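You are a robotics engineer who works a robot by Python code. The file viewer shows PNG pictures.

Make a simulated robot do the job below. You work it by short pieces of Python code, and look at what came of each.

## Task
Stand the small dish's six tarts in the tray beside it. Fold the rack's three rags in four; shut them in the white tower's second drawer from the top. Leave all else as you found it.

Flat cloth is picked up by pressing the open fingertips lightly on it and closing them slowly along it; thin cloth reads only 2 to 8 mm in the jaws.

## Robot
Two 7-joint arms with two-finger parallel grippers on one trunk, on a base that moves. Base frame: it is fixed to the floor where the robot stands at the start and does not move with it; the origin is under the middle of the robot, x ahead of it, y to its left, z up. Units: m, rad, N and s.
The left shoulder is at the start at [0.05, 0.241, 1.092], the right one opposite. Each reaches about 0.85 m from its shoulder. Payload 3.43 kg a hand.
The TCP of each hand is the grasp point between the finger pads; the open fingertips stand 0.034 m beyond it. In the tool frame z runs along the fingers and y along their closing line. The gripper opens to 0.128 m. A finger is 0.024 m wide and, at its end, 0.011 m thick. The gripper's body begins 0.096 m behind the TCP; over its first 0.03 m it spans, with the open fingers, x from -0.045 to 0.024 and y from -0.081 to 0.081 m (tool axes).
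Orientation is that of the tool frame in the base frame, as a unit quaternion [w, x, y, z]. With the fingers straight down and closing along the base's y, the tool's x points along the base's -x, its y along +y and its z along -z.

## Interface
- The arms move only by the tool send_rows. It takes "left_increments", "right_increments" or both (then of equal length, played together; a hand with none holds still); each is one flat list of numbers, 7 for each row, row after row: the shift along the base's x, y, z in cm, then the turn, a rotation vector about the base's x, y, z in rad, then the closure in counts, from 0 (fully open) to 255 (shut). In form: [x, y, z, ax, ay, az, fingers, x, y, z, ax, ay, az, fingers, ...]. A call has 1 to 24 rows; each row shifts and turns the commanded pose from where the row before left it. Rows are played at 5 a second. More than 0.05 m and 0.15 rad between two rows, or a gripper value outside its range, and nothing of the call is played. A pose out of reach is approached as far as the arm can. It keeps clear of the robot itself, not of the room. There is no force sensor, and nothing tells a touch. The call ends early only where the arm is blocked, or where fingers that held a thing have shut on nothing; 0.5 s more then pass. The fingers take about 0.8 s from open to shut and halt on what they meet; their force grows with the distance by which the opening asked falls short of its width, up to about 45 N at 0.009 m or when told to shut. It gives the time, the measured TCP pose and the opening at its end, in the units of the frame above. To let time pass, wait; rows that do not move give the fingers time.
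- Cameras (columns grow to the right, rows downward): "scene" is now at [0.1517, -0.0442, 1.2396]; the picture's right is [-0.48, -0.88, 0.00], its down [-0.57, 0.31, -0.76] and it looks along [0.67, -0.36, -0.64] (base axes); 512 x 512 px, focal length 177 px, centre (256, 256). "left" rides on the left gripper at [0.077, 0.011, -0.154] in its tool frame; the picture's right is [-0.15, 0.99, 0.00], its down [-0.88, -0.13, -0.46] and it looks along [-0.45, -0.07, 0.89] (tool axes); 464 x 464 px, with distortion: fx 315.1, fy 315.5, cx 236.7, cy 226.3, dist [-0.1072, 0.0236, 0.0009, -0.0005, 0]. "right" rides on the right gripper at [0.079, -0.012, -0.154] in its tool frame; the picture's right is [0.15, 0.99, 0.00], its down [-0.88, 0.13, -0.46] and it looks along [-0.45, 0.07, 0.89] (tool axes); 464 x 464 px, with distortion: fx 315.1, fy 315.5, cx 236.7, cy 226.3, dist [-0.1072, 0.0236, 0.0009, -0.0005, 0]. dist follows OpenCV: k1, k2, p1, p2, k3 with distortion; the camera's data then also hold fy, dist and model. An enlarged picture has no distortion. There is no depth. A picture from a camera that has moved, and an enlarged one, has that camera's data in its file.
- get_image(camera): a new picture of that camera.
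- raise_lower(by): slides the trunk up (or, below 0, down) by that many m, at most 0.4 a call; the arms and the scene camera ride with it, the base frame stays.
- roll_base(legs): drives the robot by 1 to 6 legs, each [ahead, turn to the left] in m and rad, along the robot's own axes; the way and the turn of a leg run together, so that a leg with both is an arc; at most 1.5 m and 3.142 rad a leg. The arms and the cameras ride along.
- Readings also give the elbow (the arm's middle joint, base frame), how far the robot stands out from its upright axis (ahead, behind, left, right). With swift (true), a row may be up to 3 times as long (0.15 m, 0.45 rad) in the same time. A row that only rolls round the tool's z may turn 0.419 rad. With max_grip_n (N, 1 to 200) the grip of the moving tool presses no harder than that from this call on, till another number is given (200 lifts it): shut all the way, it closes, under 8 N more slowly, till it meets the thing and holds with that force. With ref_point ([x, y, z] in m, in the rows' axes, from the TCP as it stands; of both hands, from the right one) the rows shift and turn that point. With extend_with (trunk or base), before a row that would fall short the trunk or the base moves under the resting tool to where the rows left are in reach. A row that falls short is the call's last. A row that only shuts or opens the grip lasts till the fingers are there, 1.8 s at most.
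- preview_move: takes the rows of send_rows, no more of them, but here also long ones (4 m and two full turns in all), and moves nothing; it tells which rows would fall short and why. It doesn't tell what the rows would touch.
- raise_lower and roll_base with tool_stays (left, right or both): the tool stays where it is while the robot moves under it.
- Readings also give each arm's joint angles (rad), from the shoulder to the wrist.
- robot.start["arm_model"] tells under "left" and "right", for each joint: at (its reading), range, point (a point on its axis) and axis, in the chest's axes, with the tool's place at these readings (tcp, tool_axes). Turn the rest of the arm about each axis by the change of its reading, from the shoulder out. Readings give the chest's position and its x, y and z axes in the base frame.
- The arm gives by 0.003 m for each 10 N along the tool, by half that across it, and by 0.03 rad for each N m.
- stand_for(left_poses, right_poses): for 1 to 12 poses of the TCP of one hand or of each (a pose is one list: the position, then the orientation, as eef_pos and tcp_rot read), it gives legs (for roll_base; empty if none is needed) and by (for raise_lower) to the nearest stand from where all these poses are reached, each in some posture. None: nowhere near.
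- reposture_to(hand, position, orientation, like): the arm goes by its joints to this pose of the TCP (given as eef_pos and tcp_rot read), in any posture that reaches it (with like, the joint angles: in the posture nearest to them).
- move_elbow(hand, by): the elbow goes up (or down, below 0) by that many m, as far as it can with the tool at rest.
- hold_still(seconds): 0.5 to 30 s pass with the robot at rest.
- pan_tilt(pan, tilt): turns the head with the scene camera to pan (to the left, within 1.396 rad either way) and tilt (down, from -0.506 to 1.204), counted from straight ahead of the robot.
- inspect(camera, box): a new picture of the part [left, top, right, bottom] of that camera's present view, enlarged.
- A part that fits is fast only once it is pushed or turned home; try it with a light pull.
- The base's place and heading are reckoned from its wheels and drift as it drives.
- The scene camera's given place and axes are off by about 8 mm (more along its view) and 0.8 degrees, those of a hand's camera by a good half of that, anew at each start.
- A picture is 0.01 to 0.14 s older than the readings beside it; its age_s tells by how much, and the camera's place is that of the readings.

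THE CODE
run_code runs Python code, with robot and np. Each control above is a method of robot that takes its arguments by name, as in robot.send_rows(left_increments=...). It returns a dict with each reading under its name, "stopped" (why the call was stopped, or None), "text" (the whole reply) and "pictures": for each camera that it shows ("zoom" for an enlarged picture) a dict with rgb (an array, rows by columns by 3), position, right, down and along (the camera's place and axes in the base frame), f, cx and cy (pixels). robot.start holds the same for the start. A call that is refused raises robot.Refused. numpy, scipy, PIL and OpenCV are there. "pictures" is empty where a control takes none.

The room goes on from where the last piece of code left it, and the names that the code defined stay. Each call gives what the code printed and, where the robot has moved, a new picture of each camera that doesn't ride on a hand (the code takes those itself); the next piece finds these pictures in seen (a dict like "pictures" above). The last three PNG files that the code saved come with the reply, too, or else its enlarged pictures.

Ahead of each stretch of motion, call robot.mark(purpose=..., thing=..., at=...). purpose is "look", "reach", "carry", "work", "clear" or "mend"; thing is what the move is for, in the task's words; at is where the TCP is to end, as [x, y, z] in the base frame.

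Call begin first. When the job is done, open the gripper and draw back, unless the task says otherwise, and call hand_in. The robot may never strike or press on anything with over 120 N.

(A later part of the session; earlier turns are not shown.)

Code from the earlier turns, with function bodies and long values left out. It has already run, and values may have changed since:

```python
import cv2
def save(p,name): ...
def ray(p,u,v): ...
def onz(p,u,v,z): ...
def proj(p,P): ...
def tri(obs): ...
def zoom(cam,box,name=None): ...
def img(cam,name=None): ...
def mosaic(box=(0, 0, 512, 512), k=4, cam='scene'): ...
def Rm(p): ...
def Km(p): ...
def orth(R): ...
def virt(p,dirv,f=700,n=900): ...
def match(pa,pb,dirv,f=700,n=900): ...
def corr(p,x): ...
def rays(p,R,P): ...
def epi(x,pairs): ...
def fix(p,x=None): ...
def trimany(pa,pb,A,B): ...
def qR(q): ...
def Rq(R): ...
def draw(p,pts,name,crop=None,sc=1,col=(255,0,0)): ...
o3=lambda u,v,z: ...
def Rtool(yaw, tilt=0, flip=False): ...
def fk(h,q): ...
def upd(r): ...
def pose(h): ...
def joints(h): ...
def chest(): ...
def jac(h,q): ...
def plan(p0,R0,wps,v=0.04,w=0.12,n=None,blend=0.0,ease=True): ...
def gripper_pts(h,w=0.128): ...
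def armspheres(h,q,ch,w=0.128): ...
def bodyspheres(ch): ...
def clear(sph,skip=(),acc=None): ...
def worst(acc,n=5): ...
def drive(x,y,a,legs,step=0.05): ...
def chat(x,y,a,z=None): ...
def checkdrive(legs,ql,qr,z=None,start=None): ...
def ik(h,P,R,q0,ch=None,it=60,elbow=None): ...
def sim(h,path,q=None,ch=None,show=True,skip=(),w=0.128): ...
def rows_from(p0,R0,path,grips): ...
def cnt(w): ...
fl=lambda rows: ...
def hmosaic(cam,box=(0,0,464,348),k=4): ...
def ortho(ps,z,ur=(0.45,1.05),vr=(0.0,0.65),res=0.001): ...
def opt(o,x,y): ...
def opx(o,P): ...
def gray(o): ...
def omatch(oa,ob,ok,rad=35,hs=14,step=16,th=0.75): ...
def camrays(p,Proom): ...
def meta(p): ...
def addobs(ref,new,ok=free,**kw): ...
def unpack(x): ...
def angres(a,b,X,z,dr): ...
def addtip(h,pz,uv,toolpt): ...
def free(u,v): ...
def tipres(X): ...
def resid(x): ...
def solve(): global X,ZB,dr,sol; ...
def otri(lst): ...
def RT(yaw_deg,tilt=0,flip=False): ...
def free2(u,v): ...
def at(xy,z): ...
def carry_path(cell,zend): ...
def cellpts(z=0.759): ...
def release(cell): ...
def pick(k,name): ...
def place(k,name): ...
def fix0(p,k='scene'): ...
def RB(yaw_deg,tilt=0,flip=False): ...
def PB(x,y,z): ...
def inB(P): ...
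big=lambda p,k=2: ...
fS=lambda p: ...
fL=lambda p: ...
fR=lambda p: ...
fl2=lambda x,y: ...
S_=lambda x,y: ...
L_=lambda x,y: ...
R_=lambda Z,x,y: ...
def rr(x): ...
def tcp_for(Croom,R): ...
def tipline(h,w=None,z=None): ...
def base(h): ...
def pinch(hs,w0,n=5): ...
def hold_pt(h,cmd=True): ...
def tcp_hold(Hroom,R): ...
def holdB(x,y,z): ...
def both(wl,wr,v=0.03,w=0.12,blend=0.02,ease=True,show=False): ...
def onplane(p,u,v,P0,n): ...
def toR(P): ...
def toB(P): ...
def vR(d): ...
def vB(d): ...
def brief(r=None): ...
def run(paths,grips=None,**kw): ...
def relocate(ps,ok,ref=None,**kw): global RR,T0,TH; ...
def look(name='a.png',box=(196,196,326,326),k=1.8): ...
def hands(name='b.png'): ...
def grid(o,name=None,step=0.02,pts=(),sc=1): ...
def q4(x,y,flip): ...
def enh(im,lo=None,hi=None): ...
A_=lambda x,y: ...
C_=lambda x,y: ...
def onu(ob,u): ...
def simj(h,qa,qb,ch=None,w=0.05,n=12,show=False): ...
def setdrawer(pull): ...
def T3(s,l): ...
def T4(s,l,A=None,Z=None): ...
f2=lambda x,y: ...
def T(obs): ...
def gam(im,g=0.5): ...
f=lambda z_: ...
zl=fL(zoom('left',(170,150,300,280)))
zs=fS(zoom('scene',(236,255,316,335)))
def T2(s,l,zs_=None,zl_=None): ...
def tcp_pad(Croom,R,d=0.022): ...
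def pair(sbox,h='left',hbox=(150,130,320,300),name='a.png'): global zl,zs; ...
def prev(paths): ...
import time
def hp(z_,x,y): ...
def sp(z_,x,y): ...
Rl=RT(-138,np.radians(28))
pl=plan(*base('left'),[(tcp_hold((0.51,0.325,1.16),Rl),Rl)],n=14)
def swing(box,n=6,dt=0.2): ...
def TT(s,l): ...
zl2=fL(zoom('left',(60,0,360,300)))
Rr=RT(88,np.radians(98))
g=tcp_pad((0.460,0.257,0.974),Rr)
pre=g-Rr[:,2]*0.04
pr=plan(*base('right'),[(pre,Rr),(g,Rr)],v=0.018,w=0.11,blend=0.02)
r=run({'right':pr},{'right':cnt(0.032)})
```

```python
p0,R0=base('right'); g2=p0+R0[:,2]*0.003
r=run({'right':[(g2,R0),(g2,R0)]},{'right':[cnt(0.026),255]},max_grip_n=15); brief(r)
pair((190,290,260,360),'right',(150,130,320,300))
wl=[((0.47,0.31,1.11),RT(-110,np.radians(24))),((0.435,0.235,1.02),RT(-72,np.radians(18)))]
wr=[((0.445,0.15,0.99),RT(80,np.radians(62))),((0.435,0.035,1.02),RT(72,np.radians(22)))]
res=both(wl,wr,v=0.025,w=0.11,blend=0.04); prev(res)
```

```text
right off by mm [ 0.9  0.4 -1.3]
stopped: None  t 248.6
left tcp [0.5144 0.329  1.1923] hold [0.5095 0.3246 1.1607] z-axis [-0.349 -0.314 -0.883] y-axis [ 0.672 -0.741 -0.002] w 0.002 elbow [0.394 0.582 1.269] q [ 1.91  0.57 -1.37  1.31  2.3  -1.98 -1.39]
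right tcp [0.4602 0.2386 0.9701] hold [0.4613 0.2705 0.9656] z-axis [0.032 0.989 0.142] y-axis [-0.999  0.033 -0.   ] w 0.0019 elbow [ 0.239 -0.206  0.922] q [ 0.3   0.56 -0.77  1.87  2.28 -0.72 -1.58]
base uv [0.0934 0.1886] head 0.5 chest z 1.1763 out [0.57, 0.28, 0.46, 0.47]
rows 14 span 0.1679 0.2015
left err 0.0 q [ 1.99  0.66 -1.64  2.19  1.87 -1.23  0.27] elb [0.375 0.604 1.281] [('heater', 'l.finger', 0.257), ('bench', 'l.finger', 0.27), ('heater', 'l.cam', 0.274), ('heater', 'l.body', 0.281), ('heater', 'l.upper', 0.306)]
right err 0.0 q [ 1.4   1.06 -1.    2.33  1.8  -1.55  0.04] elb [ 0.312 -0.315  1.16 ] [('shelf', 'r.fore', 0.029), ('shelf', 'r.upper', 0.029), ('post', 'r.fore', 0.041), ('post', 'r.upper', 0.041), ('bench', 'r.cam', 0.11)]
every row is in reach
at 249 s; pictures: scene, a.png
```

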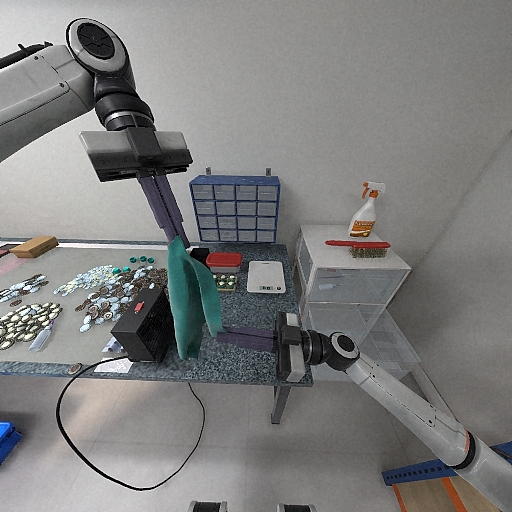

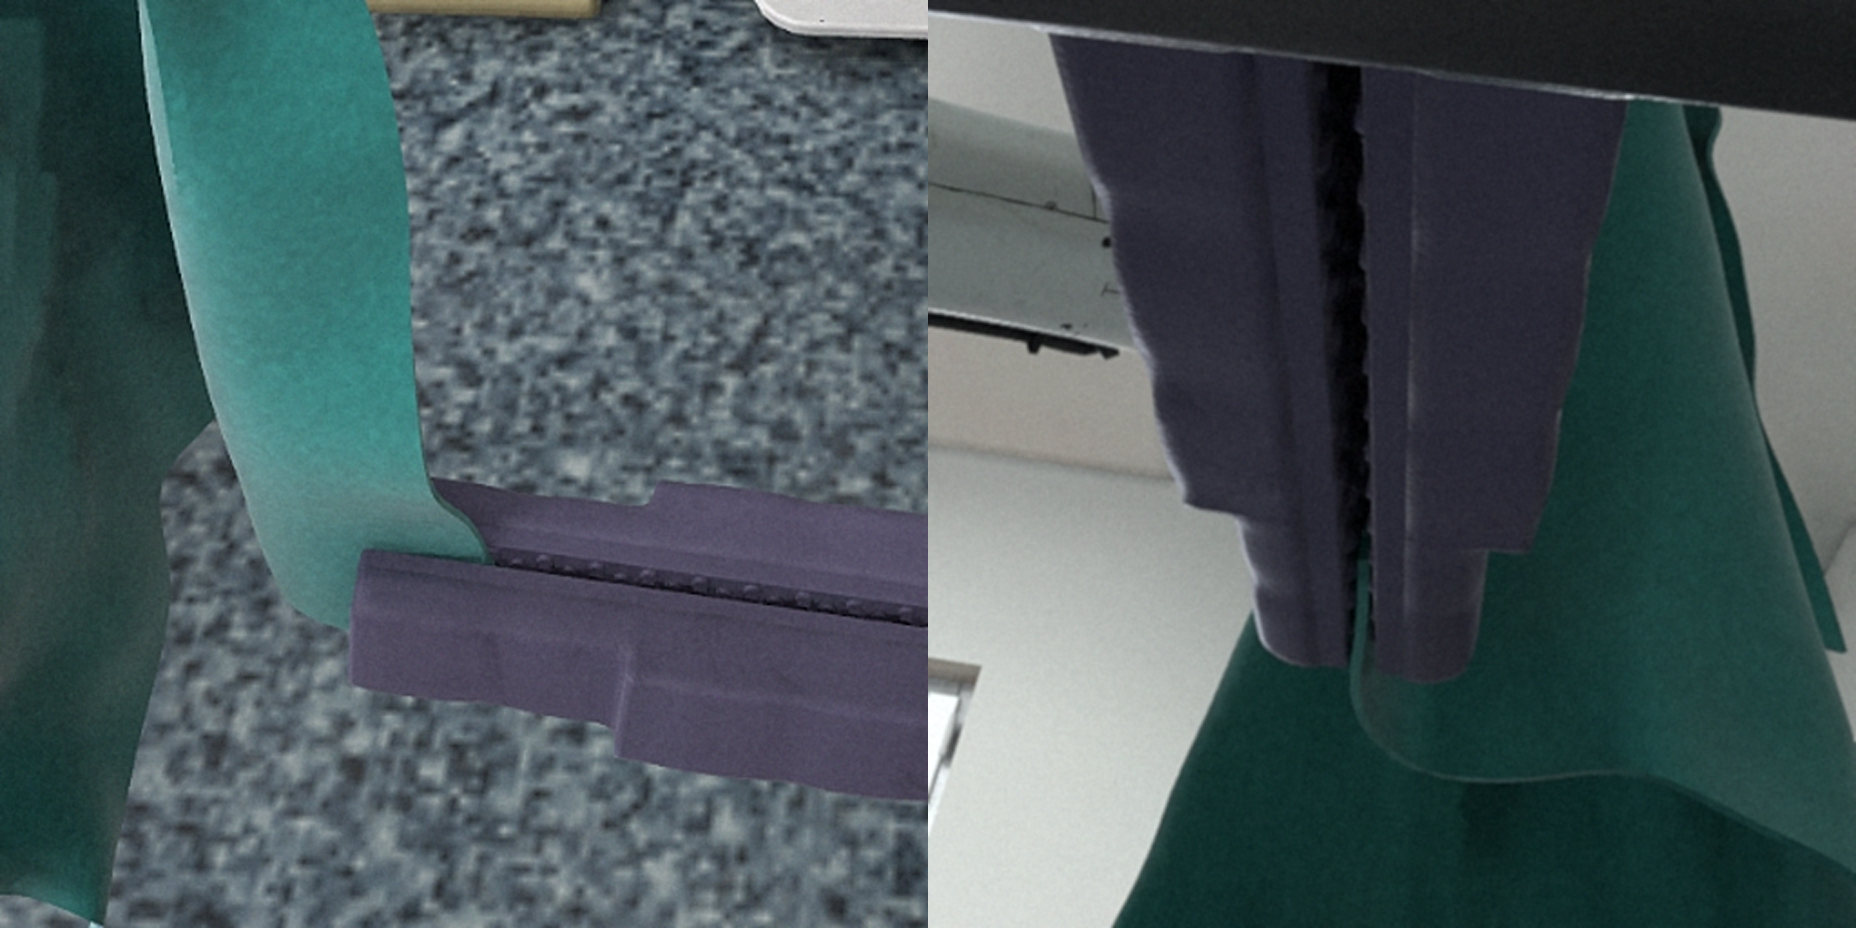

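```python
D=np.radians
wl=[((0.475,0.325,1.11),RT(-112,D(22))),((0.44,0.245,1.03),RT(-75,D(14))),((0.43,0.22,0.97),RT(-70,D(12)))]
wr=[((0.45,0.19,0.985),RT(78,D(55))),((0.44,0.05,1.0),RT(68,D(18))),((0.43,0.018,0.97),RT(65,D(12)))]
res=both(wl,wr,v=0.025,w=0.11,blend=0.04); prev(res)
sim('right',res['right'],w=0.01)
```

```text
rows 16 span 0.1614 0.202
left err 0.0 q [ 1.94  0.5  -1.73  2.16  1.77 -1.22  0.4 ] elb [0.403 0.561 1.275] [('bench', 'l.finger', 0.221), ('heater', 'l.finger', 0.247), ('heater', 'l.cam', 0.259), ('heater', 'l.body', 0.266), ('leg', 'l.finger', 0.279)]
right err 0.0 q [ 1.49  1.01 -1.25  2.35  1.67 -1.58  0.21] elb [ 0.327 -0.306  1.167] [('post', 'r.fore', 0.059), ('post', 'r.upper', 0.059), ('shelf', 'r.fore', 0.06), ('shelf', 'r.upper', 0.06), ('bench', 'r.cam', 0.117)]
every row is in reach
0 tcp [0.458 0.231 0.975] elb [ 0.247 -0.228  0.94 ] wr [ 0.446 -0.004  0.96 ] [ 0.35  0.65 -0.82  1.96  2.22 -0.63 -1.45] 0.0
1 tcp [0.455 0.218 0.983] elb [ 0.267 -0.265  0.985] wr [ 0.435 -0.017  1.004] [ 0.51  0.81 -0.95  2.09  2.06 -0.49 -1.16] 0.0
2 tcp [0.452 0.204 0.991] elb [ 0.288 -0.291  1.036] wr [ 0.425 -0.024  1.047] [ 0.75  0.93 -1.12  2.21  1.81 -0.43 -0.77] 0.0
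3 tcp [0.45  0.19  0.999] elb [ 0.3   -0.302  1.072] wr [ 0.416 -0.025  1.089] [ 0.94  0.99 -1.21  2.3   1.56 -0.5  -0.37] 0.0
4 tcp [0.447 0.176 1.006] elb [ 0.309 -0.304  1.093] wr [ 0.409 -0.023  1.128] [ 1.06  1.   -1.21  2.36  1.44 -0.68 -0.13] 0.0
5 tcp [0.445 0.161 1.011] elb [ 0.315 -0.305  1.108] wr [ 0.405 -0.022  1.155] [ 1.14  1.01 -1.19  2.38  1.45 -0.82 -0.03] 0.0
6 tcp [0.445 0.145 1.015] elb [ 0.317 -0.306  1.119] wr [ 0.404 -0.024  1.174] [ 1.21  1.02 -1.18  2.39  1.49 -0.93  0.02] 0.0
7 tcp [0.444 0.13  1.018] elb [ 0.319 -0.307  1.13 ] wr [ 0.404 -0.025  1.191] [ 1.26  1.02 -1.17  2.39  1.54 -1.03  0.05] 0.0
8 tcp [0.443 0.114 1.02 ] elb [ 0.322 -0.307  1.14 ] wr [ 0.404 -0.025  1.207] [ 1.32  1.02 -1.17  2.38  1.58 -1.14  0.08] 0.0
9 tcp [0.442 0.098 1.023] elb [ 0.325 -0.305  1.149] wr [ 0.405 -0.025  1.221] [ 1.37  1.01 -1.17  2.37  1.62 -1.24  0.11] 0.0
10 tcp [0.441 0.082 1.026] elb [ 0.329 -0.303  1.157] wr [ 0.407 -0.024  1.234] [ 1.42  1.   -1.17  2.36  1.66 -1.33  0.14] 0.0
11 tcp [0.44  0.066 1.029] elb [ 0.333 -0.301  1.165] wr [ 0.409 -0.022  1.245] [ 1.47  0.99 -1.18  2.34  1.69 -1.43  0.16] 0.0
12 tcp [0.438 0.051 1.025] elb [ 0.334 -0.3    1.169] wr [ 0.41  -0.02   1.249] [ 1.49  0.98 -1.19  2.33  1.7  -1.5   0.18] 0.0
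13 tcp [0.436 0.037 1.019] elb [ 0.333 -0.301  1.171] wr [ 0.411 -0.021  1.246] [ 1.5   0.99 -1.21  2.33  1.7  -1.55  0.19] 0.0
14 tcp [0.433 0.026 1.008] elb [ 0.329 -0.304  1.168] wr [ 0.41  -0.023  1.238] [ 1.49  1.01 -1.23  2.34  1.68 -1.57  0.21] 0.0
15 tcp [0.431 0.02  1.002] elb [ 0.327 -0.306  1.167] wr [ 0.41  -0.024  1.233] [ 1.49  1.01 -1.25  2.35  1.67 -1.58  0.21] 0.0
right err 0.0 q [ 1.49  1.01 -1.25  2.35  1.67 -1.58  0.21] elb [ 0.327 -0.306  1.167] [('post', 'r.fore', 0.059), ('post', 'r.upper', 0.059), ('shelf', 'r.fore', 0.06), ('shelf', 'r.upper', 0.06), ('bench', 'r.cam', 0.117)]
at 249 s; pictures: scene
```

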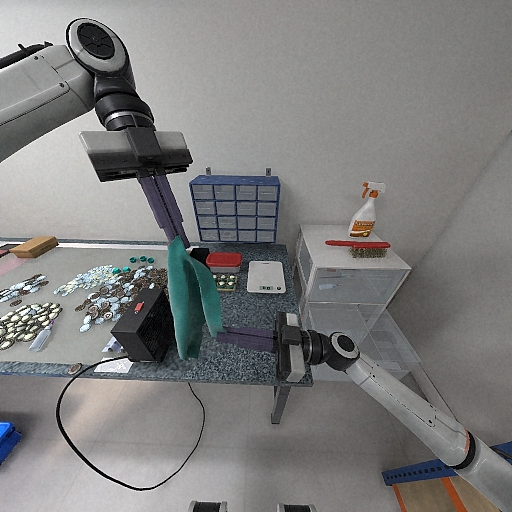

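```python
wl=[((0.475,0.325,1.11),RT(-112,D(22))),((0.435,0.245,1.04),RT(-75,D(14))),((0.425,0.222,1.0),RT(-70,D(12)))]
wr=[((0.45,0.19,0.985),RT(78,D(55))),((0.435,0.055,1.005),RT(68,D(18))),((0.425,0.02,1.0),RT(65,D(12)))]
res=both(wl,wr,v=0.025,w=0.11,blend=0.04)
robot.mark(purpose='mend',thing='teal rag',at=[float(x) for x in res['right'][-1][0]])
r=run(res); brief(r)
time.sleep(1.5)
pS=fS(mosaic(box=(192,256,384,448),k=4)); save(pS,'a.png')
hands('b.png')
```

```text
rows 16 span 0.1669 0.202
left err 0.0 q [ 2.    0.51 -1.69  2.15  1.86 -1.26  0.38] elb [0.395 0.565 1.291] [('heater', 'l.finger', 0.248), ('bench', 'l.finger', 0.251), ('heater', 'l.cam', 0.284), ('heater', 'l.body', 0.285), ('heater', 'l.upper', 0.306)]
right err 0.0 q [ 1.55  0.99 -1.2   2.33  1.77 -1.63  0.24] elb [ 0.332 -0.302  1.18 ] [('post', 'r.fore', 0.06), ('post', 'r.upper', 0.06), ('shelf', 'r.fore', 0.061), ('shelf', 'r.upper', 0.061), ('bench', 'r.cam', 0.116)]
right off by mm [ 1.3  0.2 -0.9]
stopped: None  t 252.2
left tcp [0.4255 0.2195 1.0321] hold [0.4248 0.2216 0.9999] z-axis [ 0.073 -0.198 -0.977] y-axis [0.94  0.341 0.001] w 0.002 elbow [0.395 0.565 1.291] q [ 2.    0.51 -1.69  2.15  1.86 -1.25  0.38]
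right tcp [0.4273 0.0224 1.0313] hold [0.4262 0.0202 0.9991] z-axis [ 0.086  0.187 -0.979] y-axis [-0.907  0.421  0.001] w 0.002 elbow [ 0.334 -0.3    1.175] q [ 1.52  0.98 -1.16  2.33  1.76 -1.65  0.24]
base uv [0.0934 0.1886] head 0.5 chest z 1.1766 out [0.4, 0.28, 0.43, 0.56]
at 253 s; pictures: scene, a.png, b.png
```

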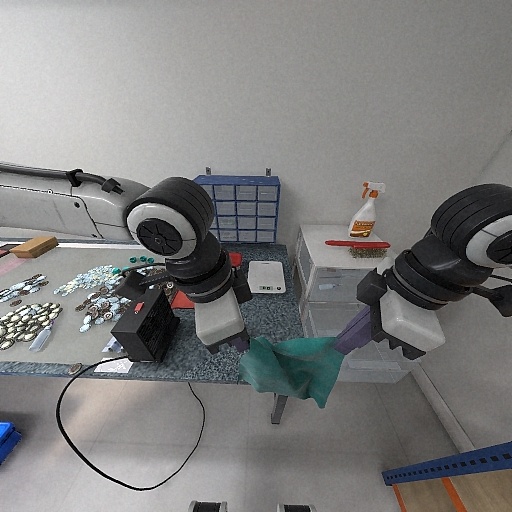

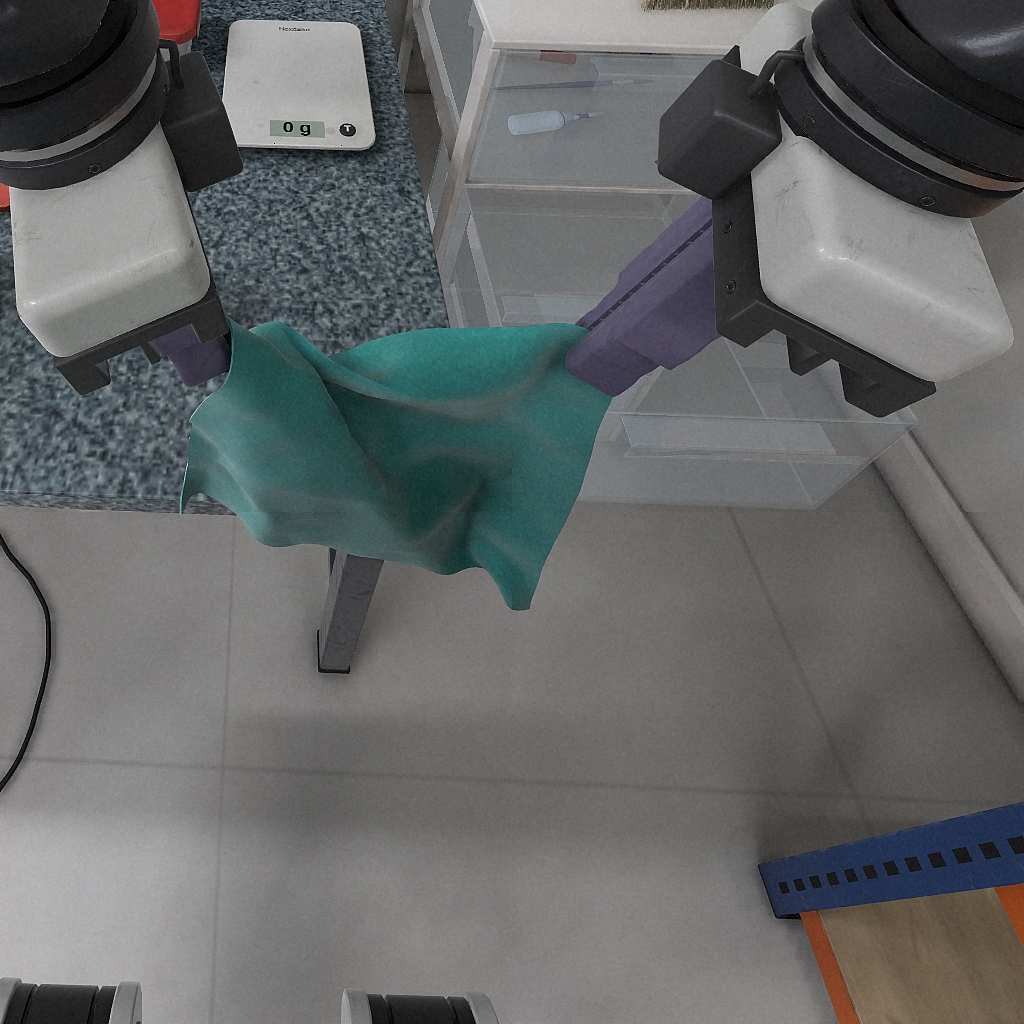

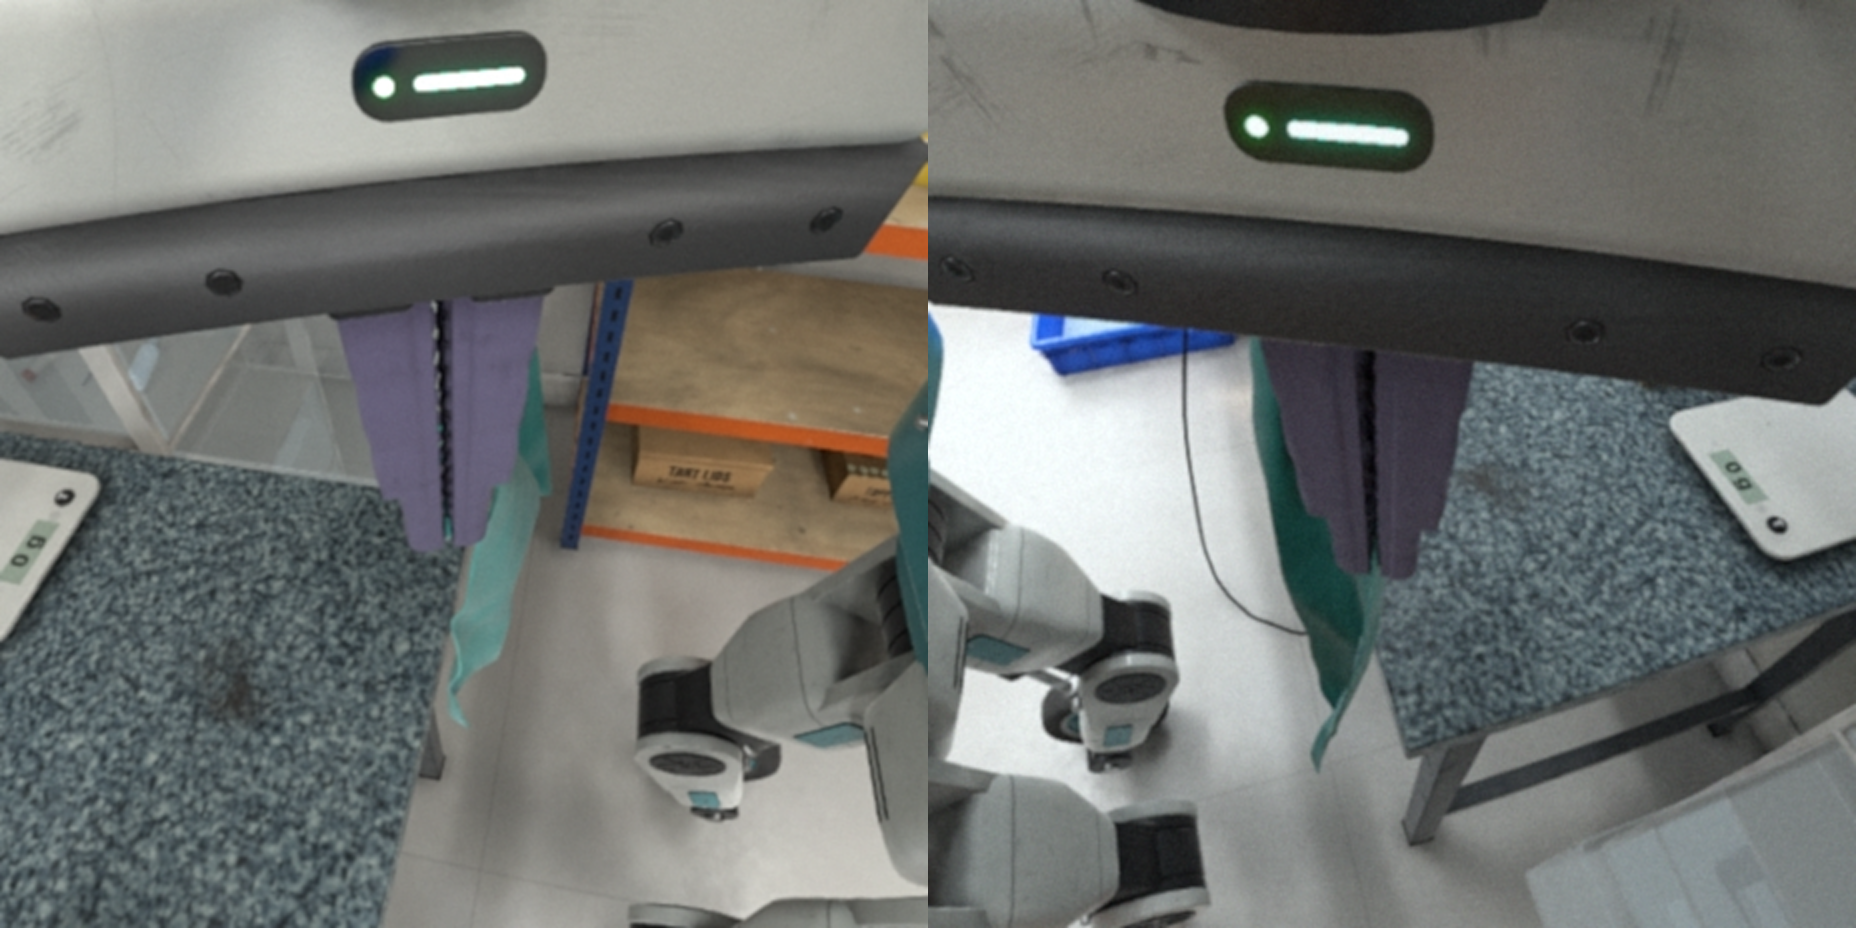

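```python
zs=fS(zoom('scene',(230,320,350,440)))
zl2=fL(zoom('left',(130,80,300,250))); zr2=fR(zoom('right',(190,60,360,230)))
F=lambda z_:np.ascontiguousarray(cv2.resize(z_['rgb'],(928,928),interpolation=cv2.INTER_CUBIC)[::-1,::-1])
S=lambda z_:cv2.resize(z_['rgb'],(928,928),interpolation=cv2.INTER_CUBIC)
save(S(zs),'a.png'); save(np.hstack([F(zl2),F(zr2)]),'b.png')
```

```text
at 253 s; pictures: a.png, b.png
```

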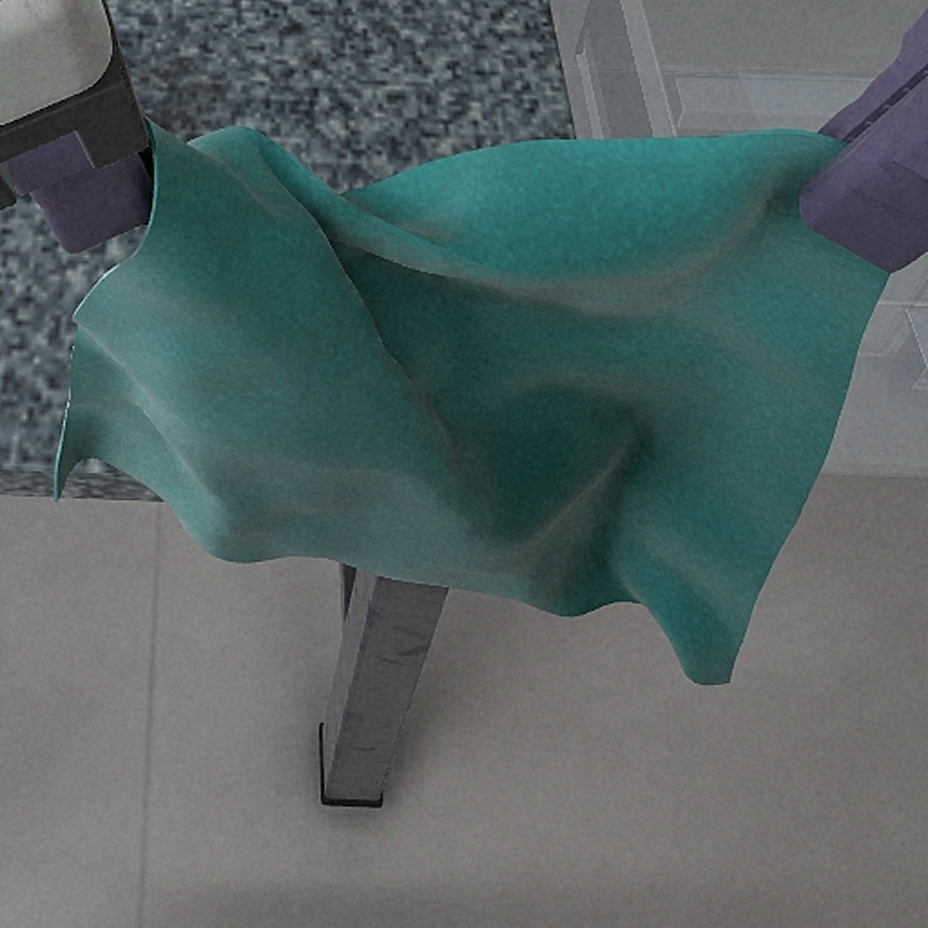

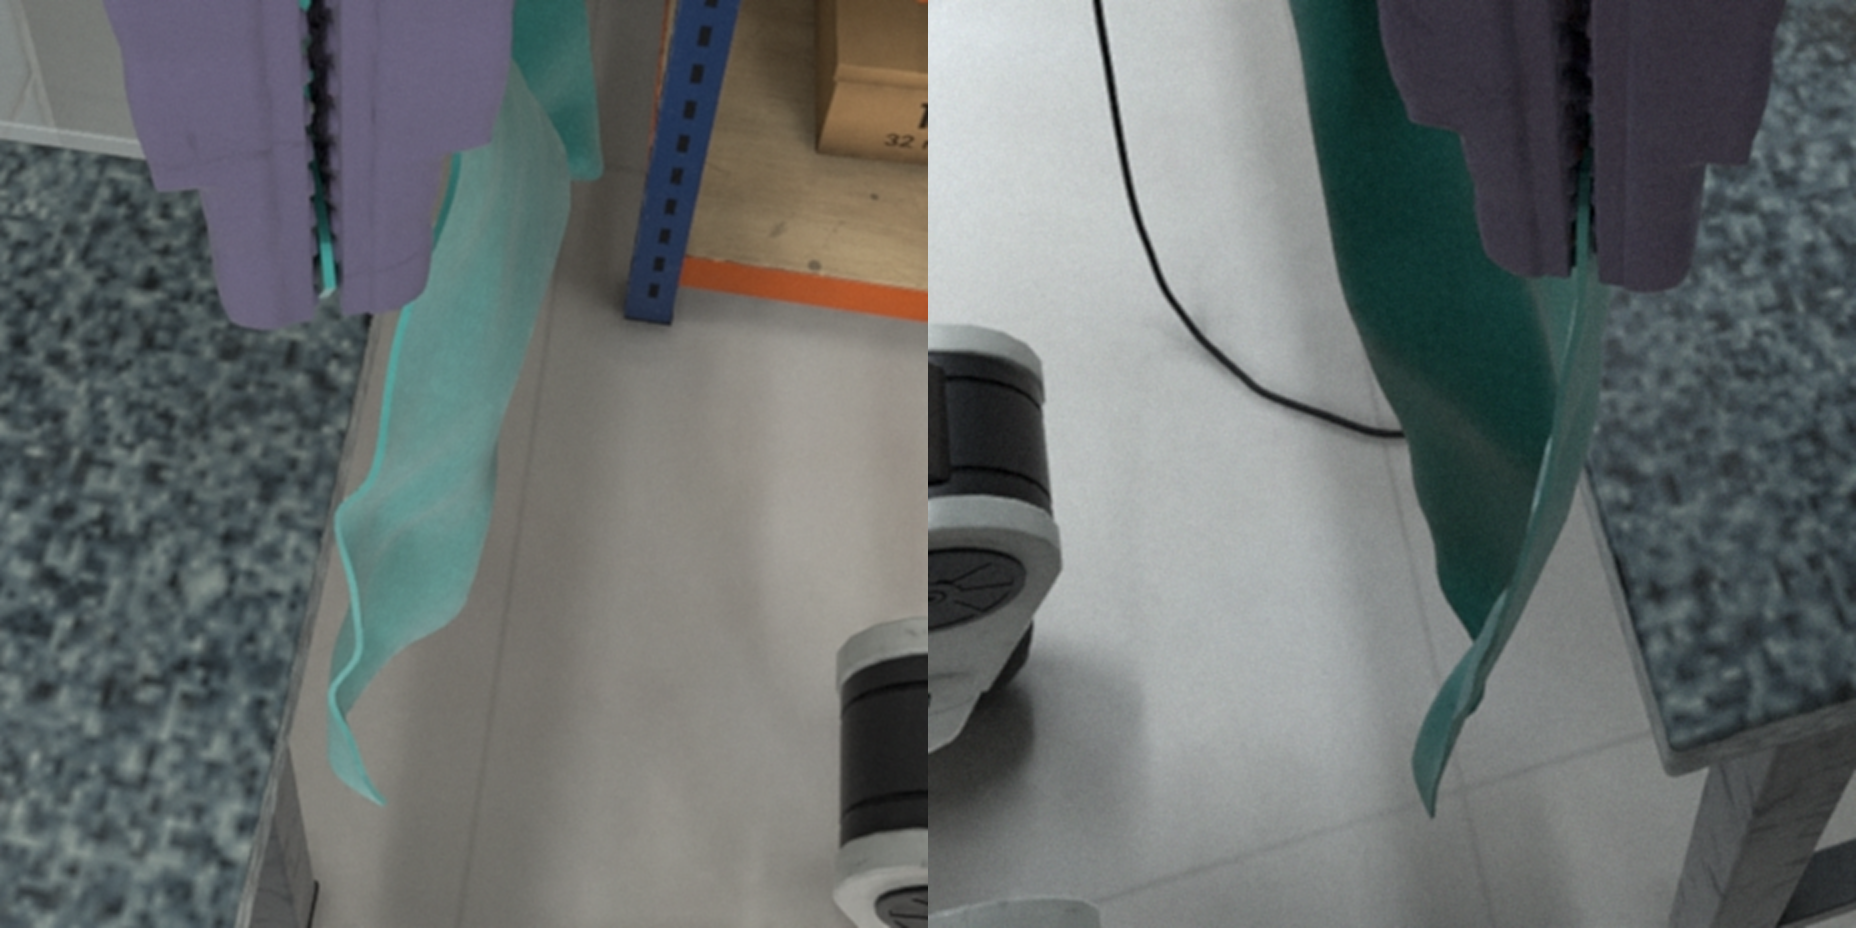

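```python
print('BL',T([sp(zs,58,503),hp(zl2,385,805)]),'BR',T([sp(zs,730,683),hp(zr2,1433-928,817)]), T([sp(zs,730,683),hp(zl2,600,178)]))
```

```text
BL (array([0.419, 0.231, 0.824]), array([0.0003, 0.0003])) BR (array([0.394, 0.015, 0.774]), array([0.0006, 0.0006])) (array([0.395, 0.012, 0.758]), array([0.003, 0.003]))
at 253 s; pictures: none, as the robot has not moved
```

```python
wl=[((0.455,0.25,1.0),RT(-70,D(45))),((0.49,0.215,1.025),RT(-72,D(85)))]
wr=[((0.46,0.09,1.11),RT(70,D(22))),((0.49,0.14,1.21),RT(75,D(30)))]
res=both(wl,wr,v=0.025,w=0.11,blend=0.04)
p1,R1=res['left'][-1]; n=len(res['left'])
back=plan(p1,R1,[(tcp_hold((0.48,0.265,1.005),R1),R1)],v=0.018)
pl=res['left']+[(p1,R1)]*2+back
sim('left',pl,show=False,w=0.04); prev(res)
```

```text
rows 13 span 0.1876 0.1996
left err 0.0 q [ 0.71  1.18 -1.08  2.26  2.57 -0.25 -1.45] elb [0.232 0.71  1.082] [('heater', 'l.cam', 0.074), ('heater', 'l.wrist', 0.113), ('heater', 'l.fore', 0.12), ('heater', 'l.body', 0.144), ('heaterfoot', 'l.cam', 0.194)]
right err 0.0 q [ 1.83  0.58 -0.97  1.76  1.96 -1.7   0.08] elb [ 0.402 -0.208  1.256] [('post', 'r.fore', 0.068), ('post', 'r.upper', 0.068), ('shelf', 'r.fore', 0.073), ('shelf', 'r.upper', 0.073), ('shelfup', 'r.fore', 0.236)]
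left err 0.0 q [ 0.37  1.3  -0.79  2.22  2.82 -0.43 -1.75] elb [0.186 0.724 1.091] [('heater', 'l.cam', 0.058), ('heater', 'l.wrist', 0.093), ('heater', 'l.body', 0.099), ('heater', 'l.fore', 0.108), ('heater', 'l.finger', 0.142)]
every row is in reach
at 253 s; pictures: scene
```

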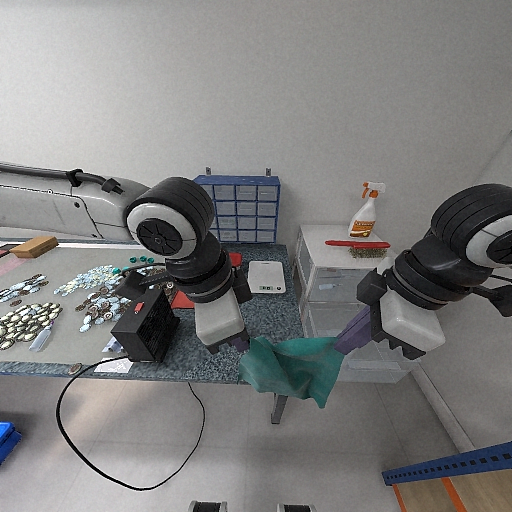

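```python
wl=[((0.465,0.25,1.0),RT(-76,D(45))),((0.505,0.21,1.02),RT(-84,D(80)))]
wr=[((0.47,0.09,1.11),RT(70,D(22))),((0.505,0.14,1.21),RT(75,D(30)))]
res=both(wl,wr,v=0.022,w=0.10,blend=0.04)
p1,R1=res['left'][-1]; n=len(res['left'])
back=plan(p1,R1,[(tcp_hold((0.50,0.255,1.005),R1),R1)],v=0.015)
pl=res['left']+[(p1,R1)]*3+back
sim('left',pl,show=False,w=0.04)
robot.mark(purpose='mend',thing='teal rag corner',at=[float(x) for x in pl[-1][0]])
r=run({'left':pl,'right':res['right']},{'left':[255]*n+[cnt(0.04)]*(3+len(back))}); brief(r)
swing((215,200,345,330))
pair((215,200,345,330),'left',(110,60,330,280))
zr2=fR(zoom('right',(130,0,370,240))); save(F(zr2),'b.png')
```

```text
rows 14 span 0.1878 0.2025
left err 0.0 q [ 1.05  1.09 -1.3   2.04  2.62 -0.56 -1.42] elb [0.281 0.695 1.101] [('heater', 'l.cam', 0.067), ('heater', 'l.wrist', 0.109), ('heater', 'l.fore', 0.116), ('heater', 'l.body', 0.161), ('heaterfoot', 'l.cam', 0.202)]
right err 0.0 q [ 1.83  0.57 -0.98  1.71  1.94 -1.71  0.04] elb [ 0.405 -0.204  1.255] [('post', 'r.fore', 0.068), ('post', 'r.upper', 0.068), ('shelf', 'r.fore', 0.073), ('shelf', 'r.upper', 0.073), ('shelfup', 'r.fore', 0.238)]
left err 0.0 q [ 0.95  1.19 -1.23  2.    2.72 -0.68 -1.56] elb [0.249 0.711 1.105] [('heater', 'l.cam', 0.039), ('heater', 'l.wrist', 0.09), ('heater', 'l.fore', 0.101), ('heater', 'l.body', 0.121), ('heater', 'l.finger', 0.159)]
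stopped: None  t 258.6
left tcp [0.4965 0.2835 1.0198] hold [0.4997 0.2546 1.0056] z-axis [ 0.108 -0.979 -0.171] y-axis [0.994 0.109 0.003] w 0.0399 elbow [0.241 0.707 1.084] q [ 0.76  1.16 -1.01  2.01  2.59 -0.71 -1.46]
right tcp [0.504  0.1322 1.2413] hold [0.5061 0.1396 1.2099] z-axis [ 0.131  0.481 -0.867] y-axis [-0.966  0.257 -0.003] w 0.002 elbow [ 0.405 -0.203  1.255] q [ 1.82  0.56 -0.98  1.71  1.93 -1.71  0.04]
base uv [0.0934 0.1886] head 0.5 chest z 1.1764 out [0.47, 0.28, 0.59, 0.47]
[[215.7 206.3 196.2 201.8 211.1 207. ]
 [329.  331.3 328.4 328.6 331.5 332.3]]
at 261 s; pictures: scene, a.png, b.png
```

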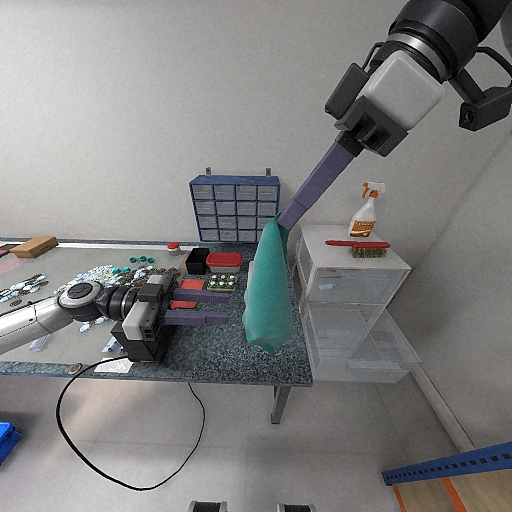

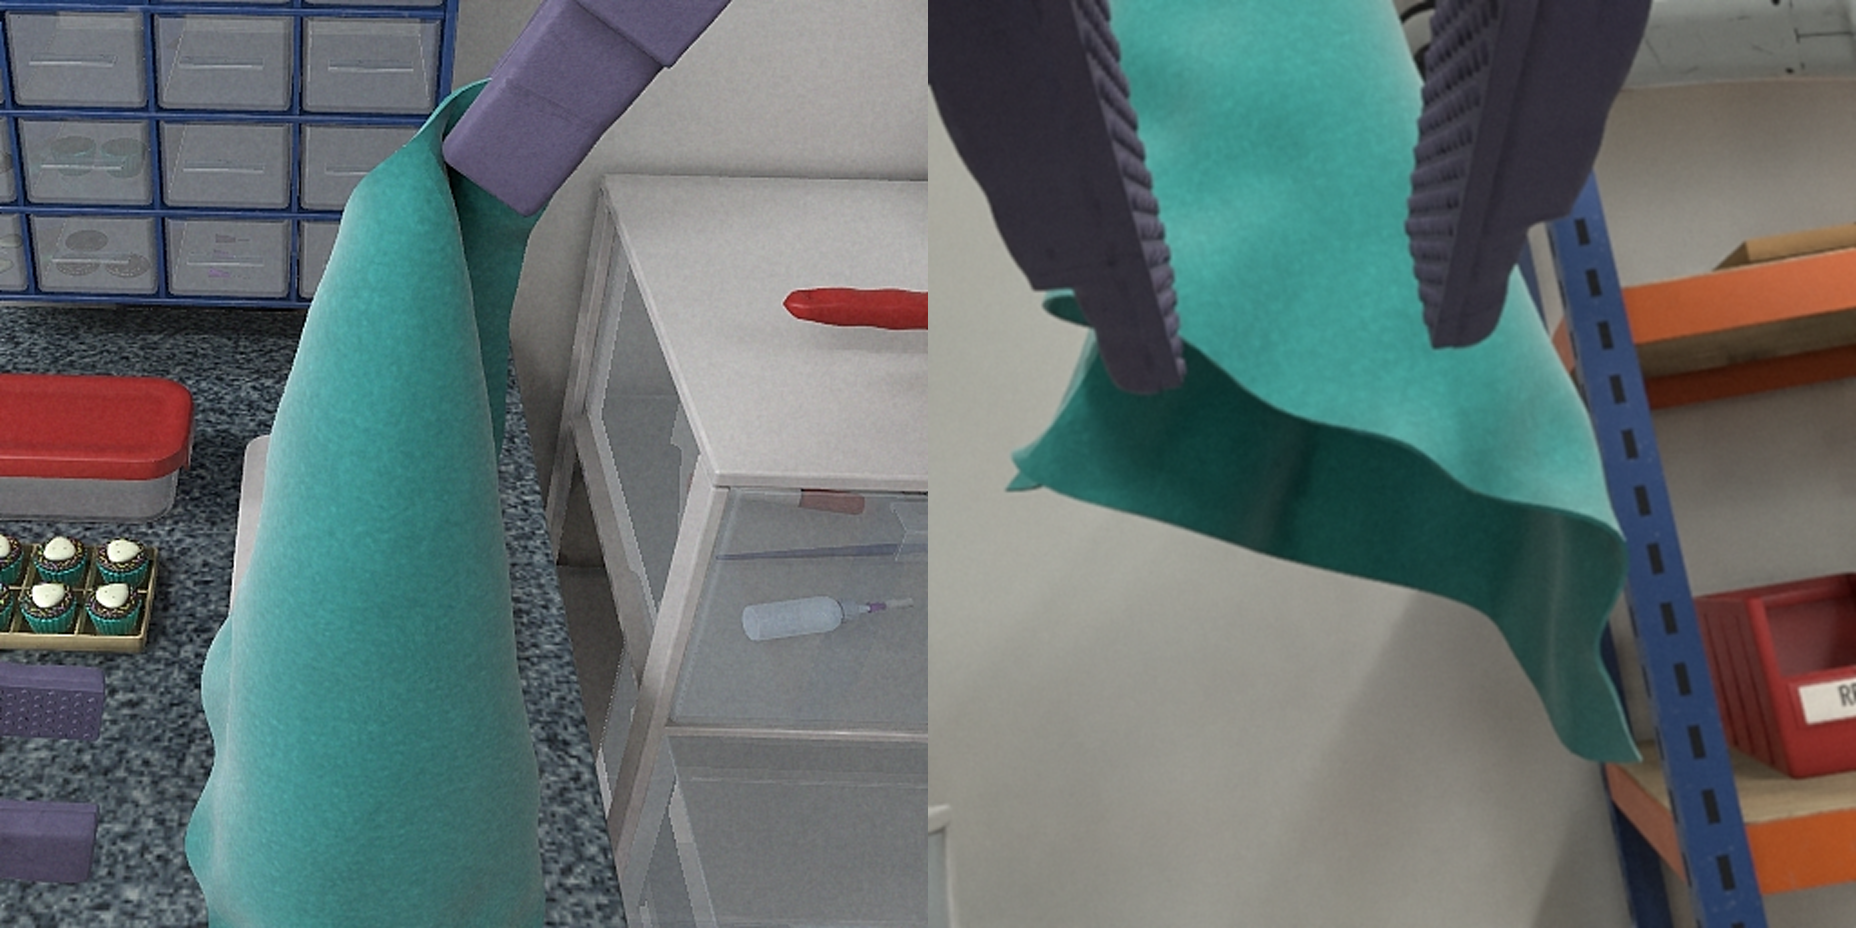

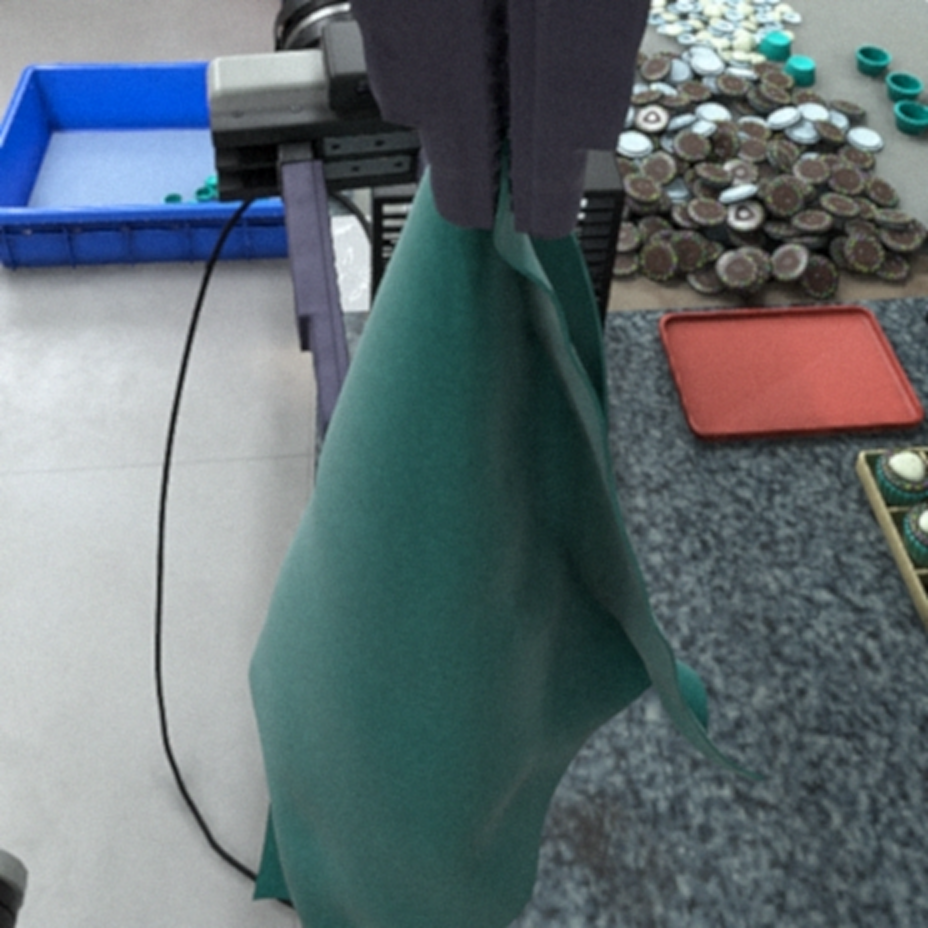

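```python
Rr=RT(140,D(27))
pr=plan(*base('right'),[(tcp_hold((0.49,0.085,1.19),Rr),Rr)],n=13)
sim('right',pr,show=False,w=0.01); prev({'right':pr})
Rl=RT(-88,D(88))
pl=plan(*base('left'),[(tcp_hold((0.485,0.235,0.995),Rl),Rl)],n=13)
sim('left',pl,show=False,w=0.04)
```

```text
right err 0.0 q [ 1.95  0.51 -1.31  1.32  2.33 -1.99 -1.28] elb [ 0.405 -0.185  1.284] [('post', 'r.fore', 0.168), ('post', 'r.upper', 0.168), ('shelf', 'r.fore', 0.192), ('shelf', 'r.upper', 0.192), ('shelfup', 'r.fore', 0.241)]
every row is in reach
left err 0.0 q [ 0.63  1.06 -0.97  1.93  2.71 -0.79 -1.66] elb [0.246 0.692 1.049] [('heater', 'l.cam', 0.018), ('heater', 'l.wrist', 0.047), ('heater', 'l.fore', 0.054), ('heater', 'l.body', 0.114), ('heaterfoot', 'l.cam', 0.147)]
at 264 s; pictures: scene
```

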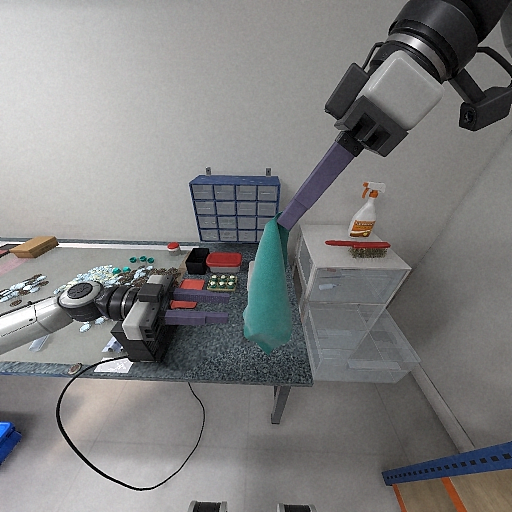

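```python
Rr=RT(140,D(27))
pr=plan(*base('right'),[(tcp_hold((0.485,0.09,1.2),Rr),Rr)],n=13)
robot.mark(purpose='mend',thing='teal rag corner',at=[float(x) for x in pr[-1][0]])
r=run({'right':pr}); brief(r)
swing((215,230,345,360))
pair((225,240,345,360),'left',(110,90,290,270))
zr2=fR(zoom('right',(130,0,370,240))); save(F(zr2),'b.png')
```

```text
right off by mm [ 1.4 -0.1 -0.8]
stopped: None  t 267.1
left tcp [0.4964 0.2833 1.0197] hold [0.4996 0.2545 1.0055] z-axis [ 0.108 -0.979 -0.171] y-axis [0.994 0.109 0.003] w 0.0399 elbow [0.242 0.707 1.083] q [ 0.77  1.16 -1.02  2.01  2.59 -0.71 -1.46]
right tcp [0.4911 0.086  1.2309] hold [0.4864 0.0899 1.1992] z-axis [-0.35   0.291 -0.89 ] y-axis [-0.639 -0.769 -0.001] w 0.002 elbow [ 0.405 -0.18   1.289] q [ 1.96  0.49 -1.3   1.3   2.34 -2.   -1.27]
base uv [0.0934 0.1886] head 0.5 chest z 1.1757 out [0.54, 0.28, 0.59, 0.44]
[[344.5 336.7 339.2 345.6 344.9 340.6]
 [298.5 296.  296.3 298.2 299.2 298.6]]
at 268 s; pictures: scene, a.png, b.png
```

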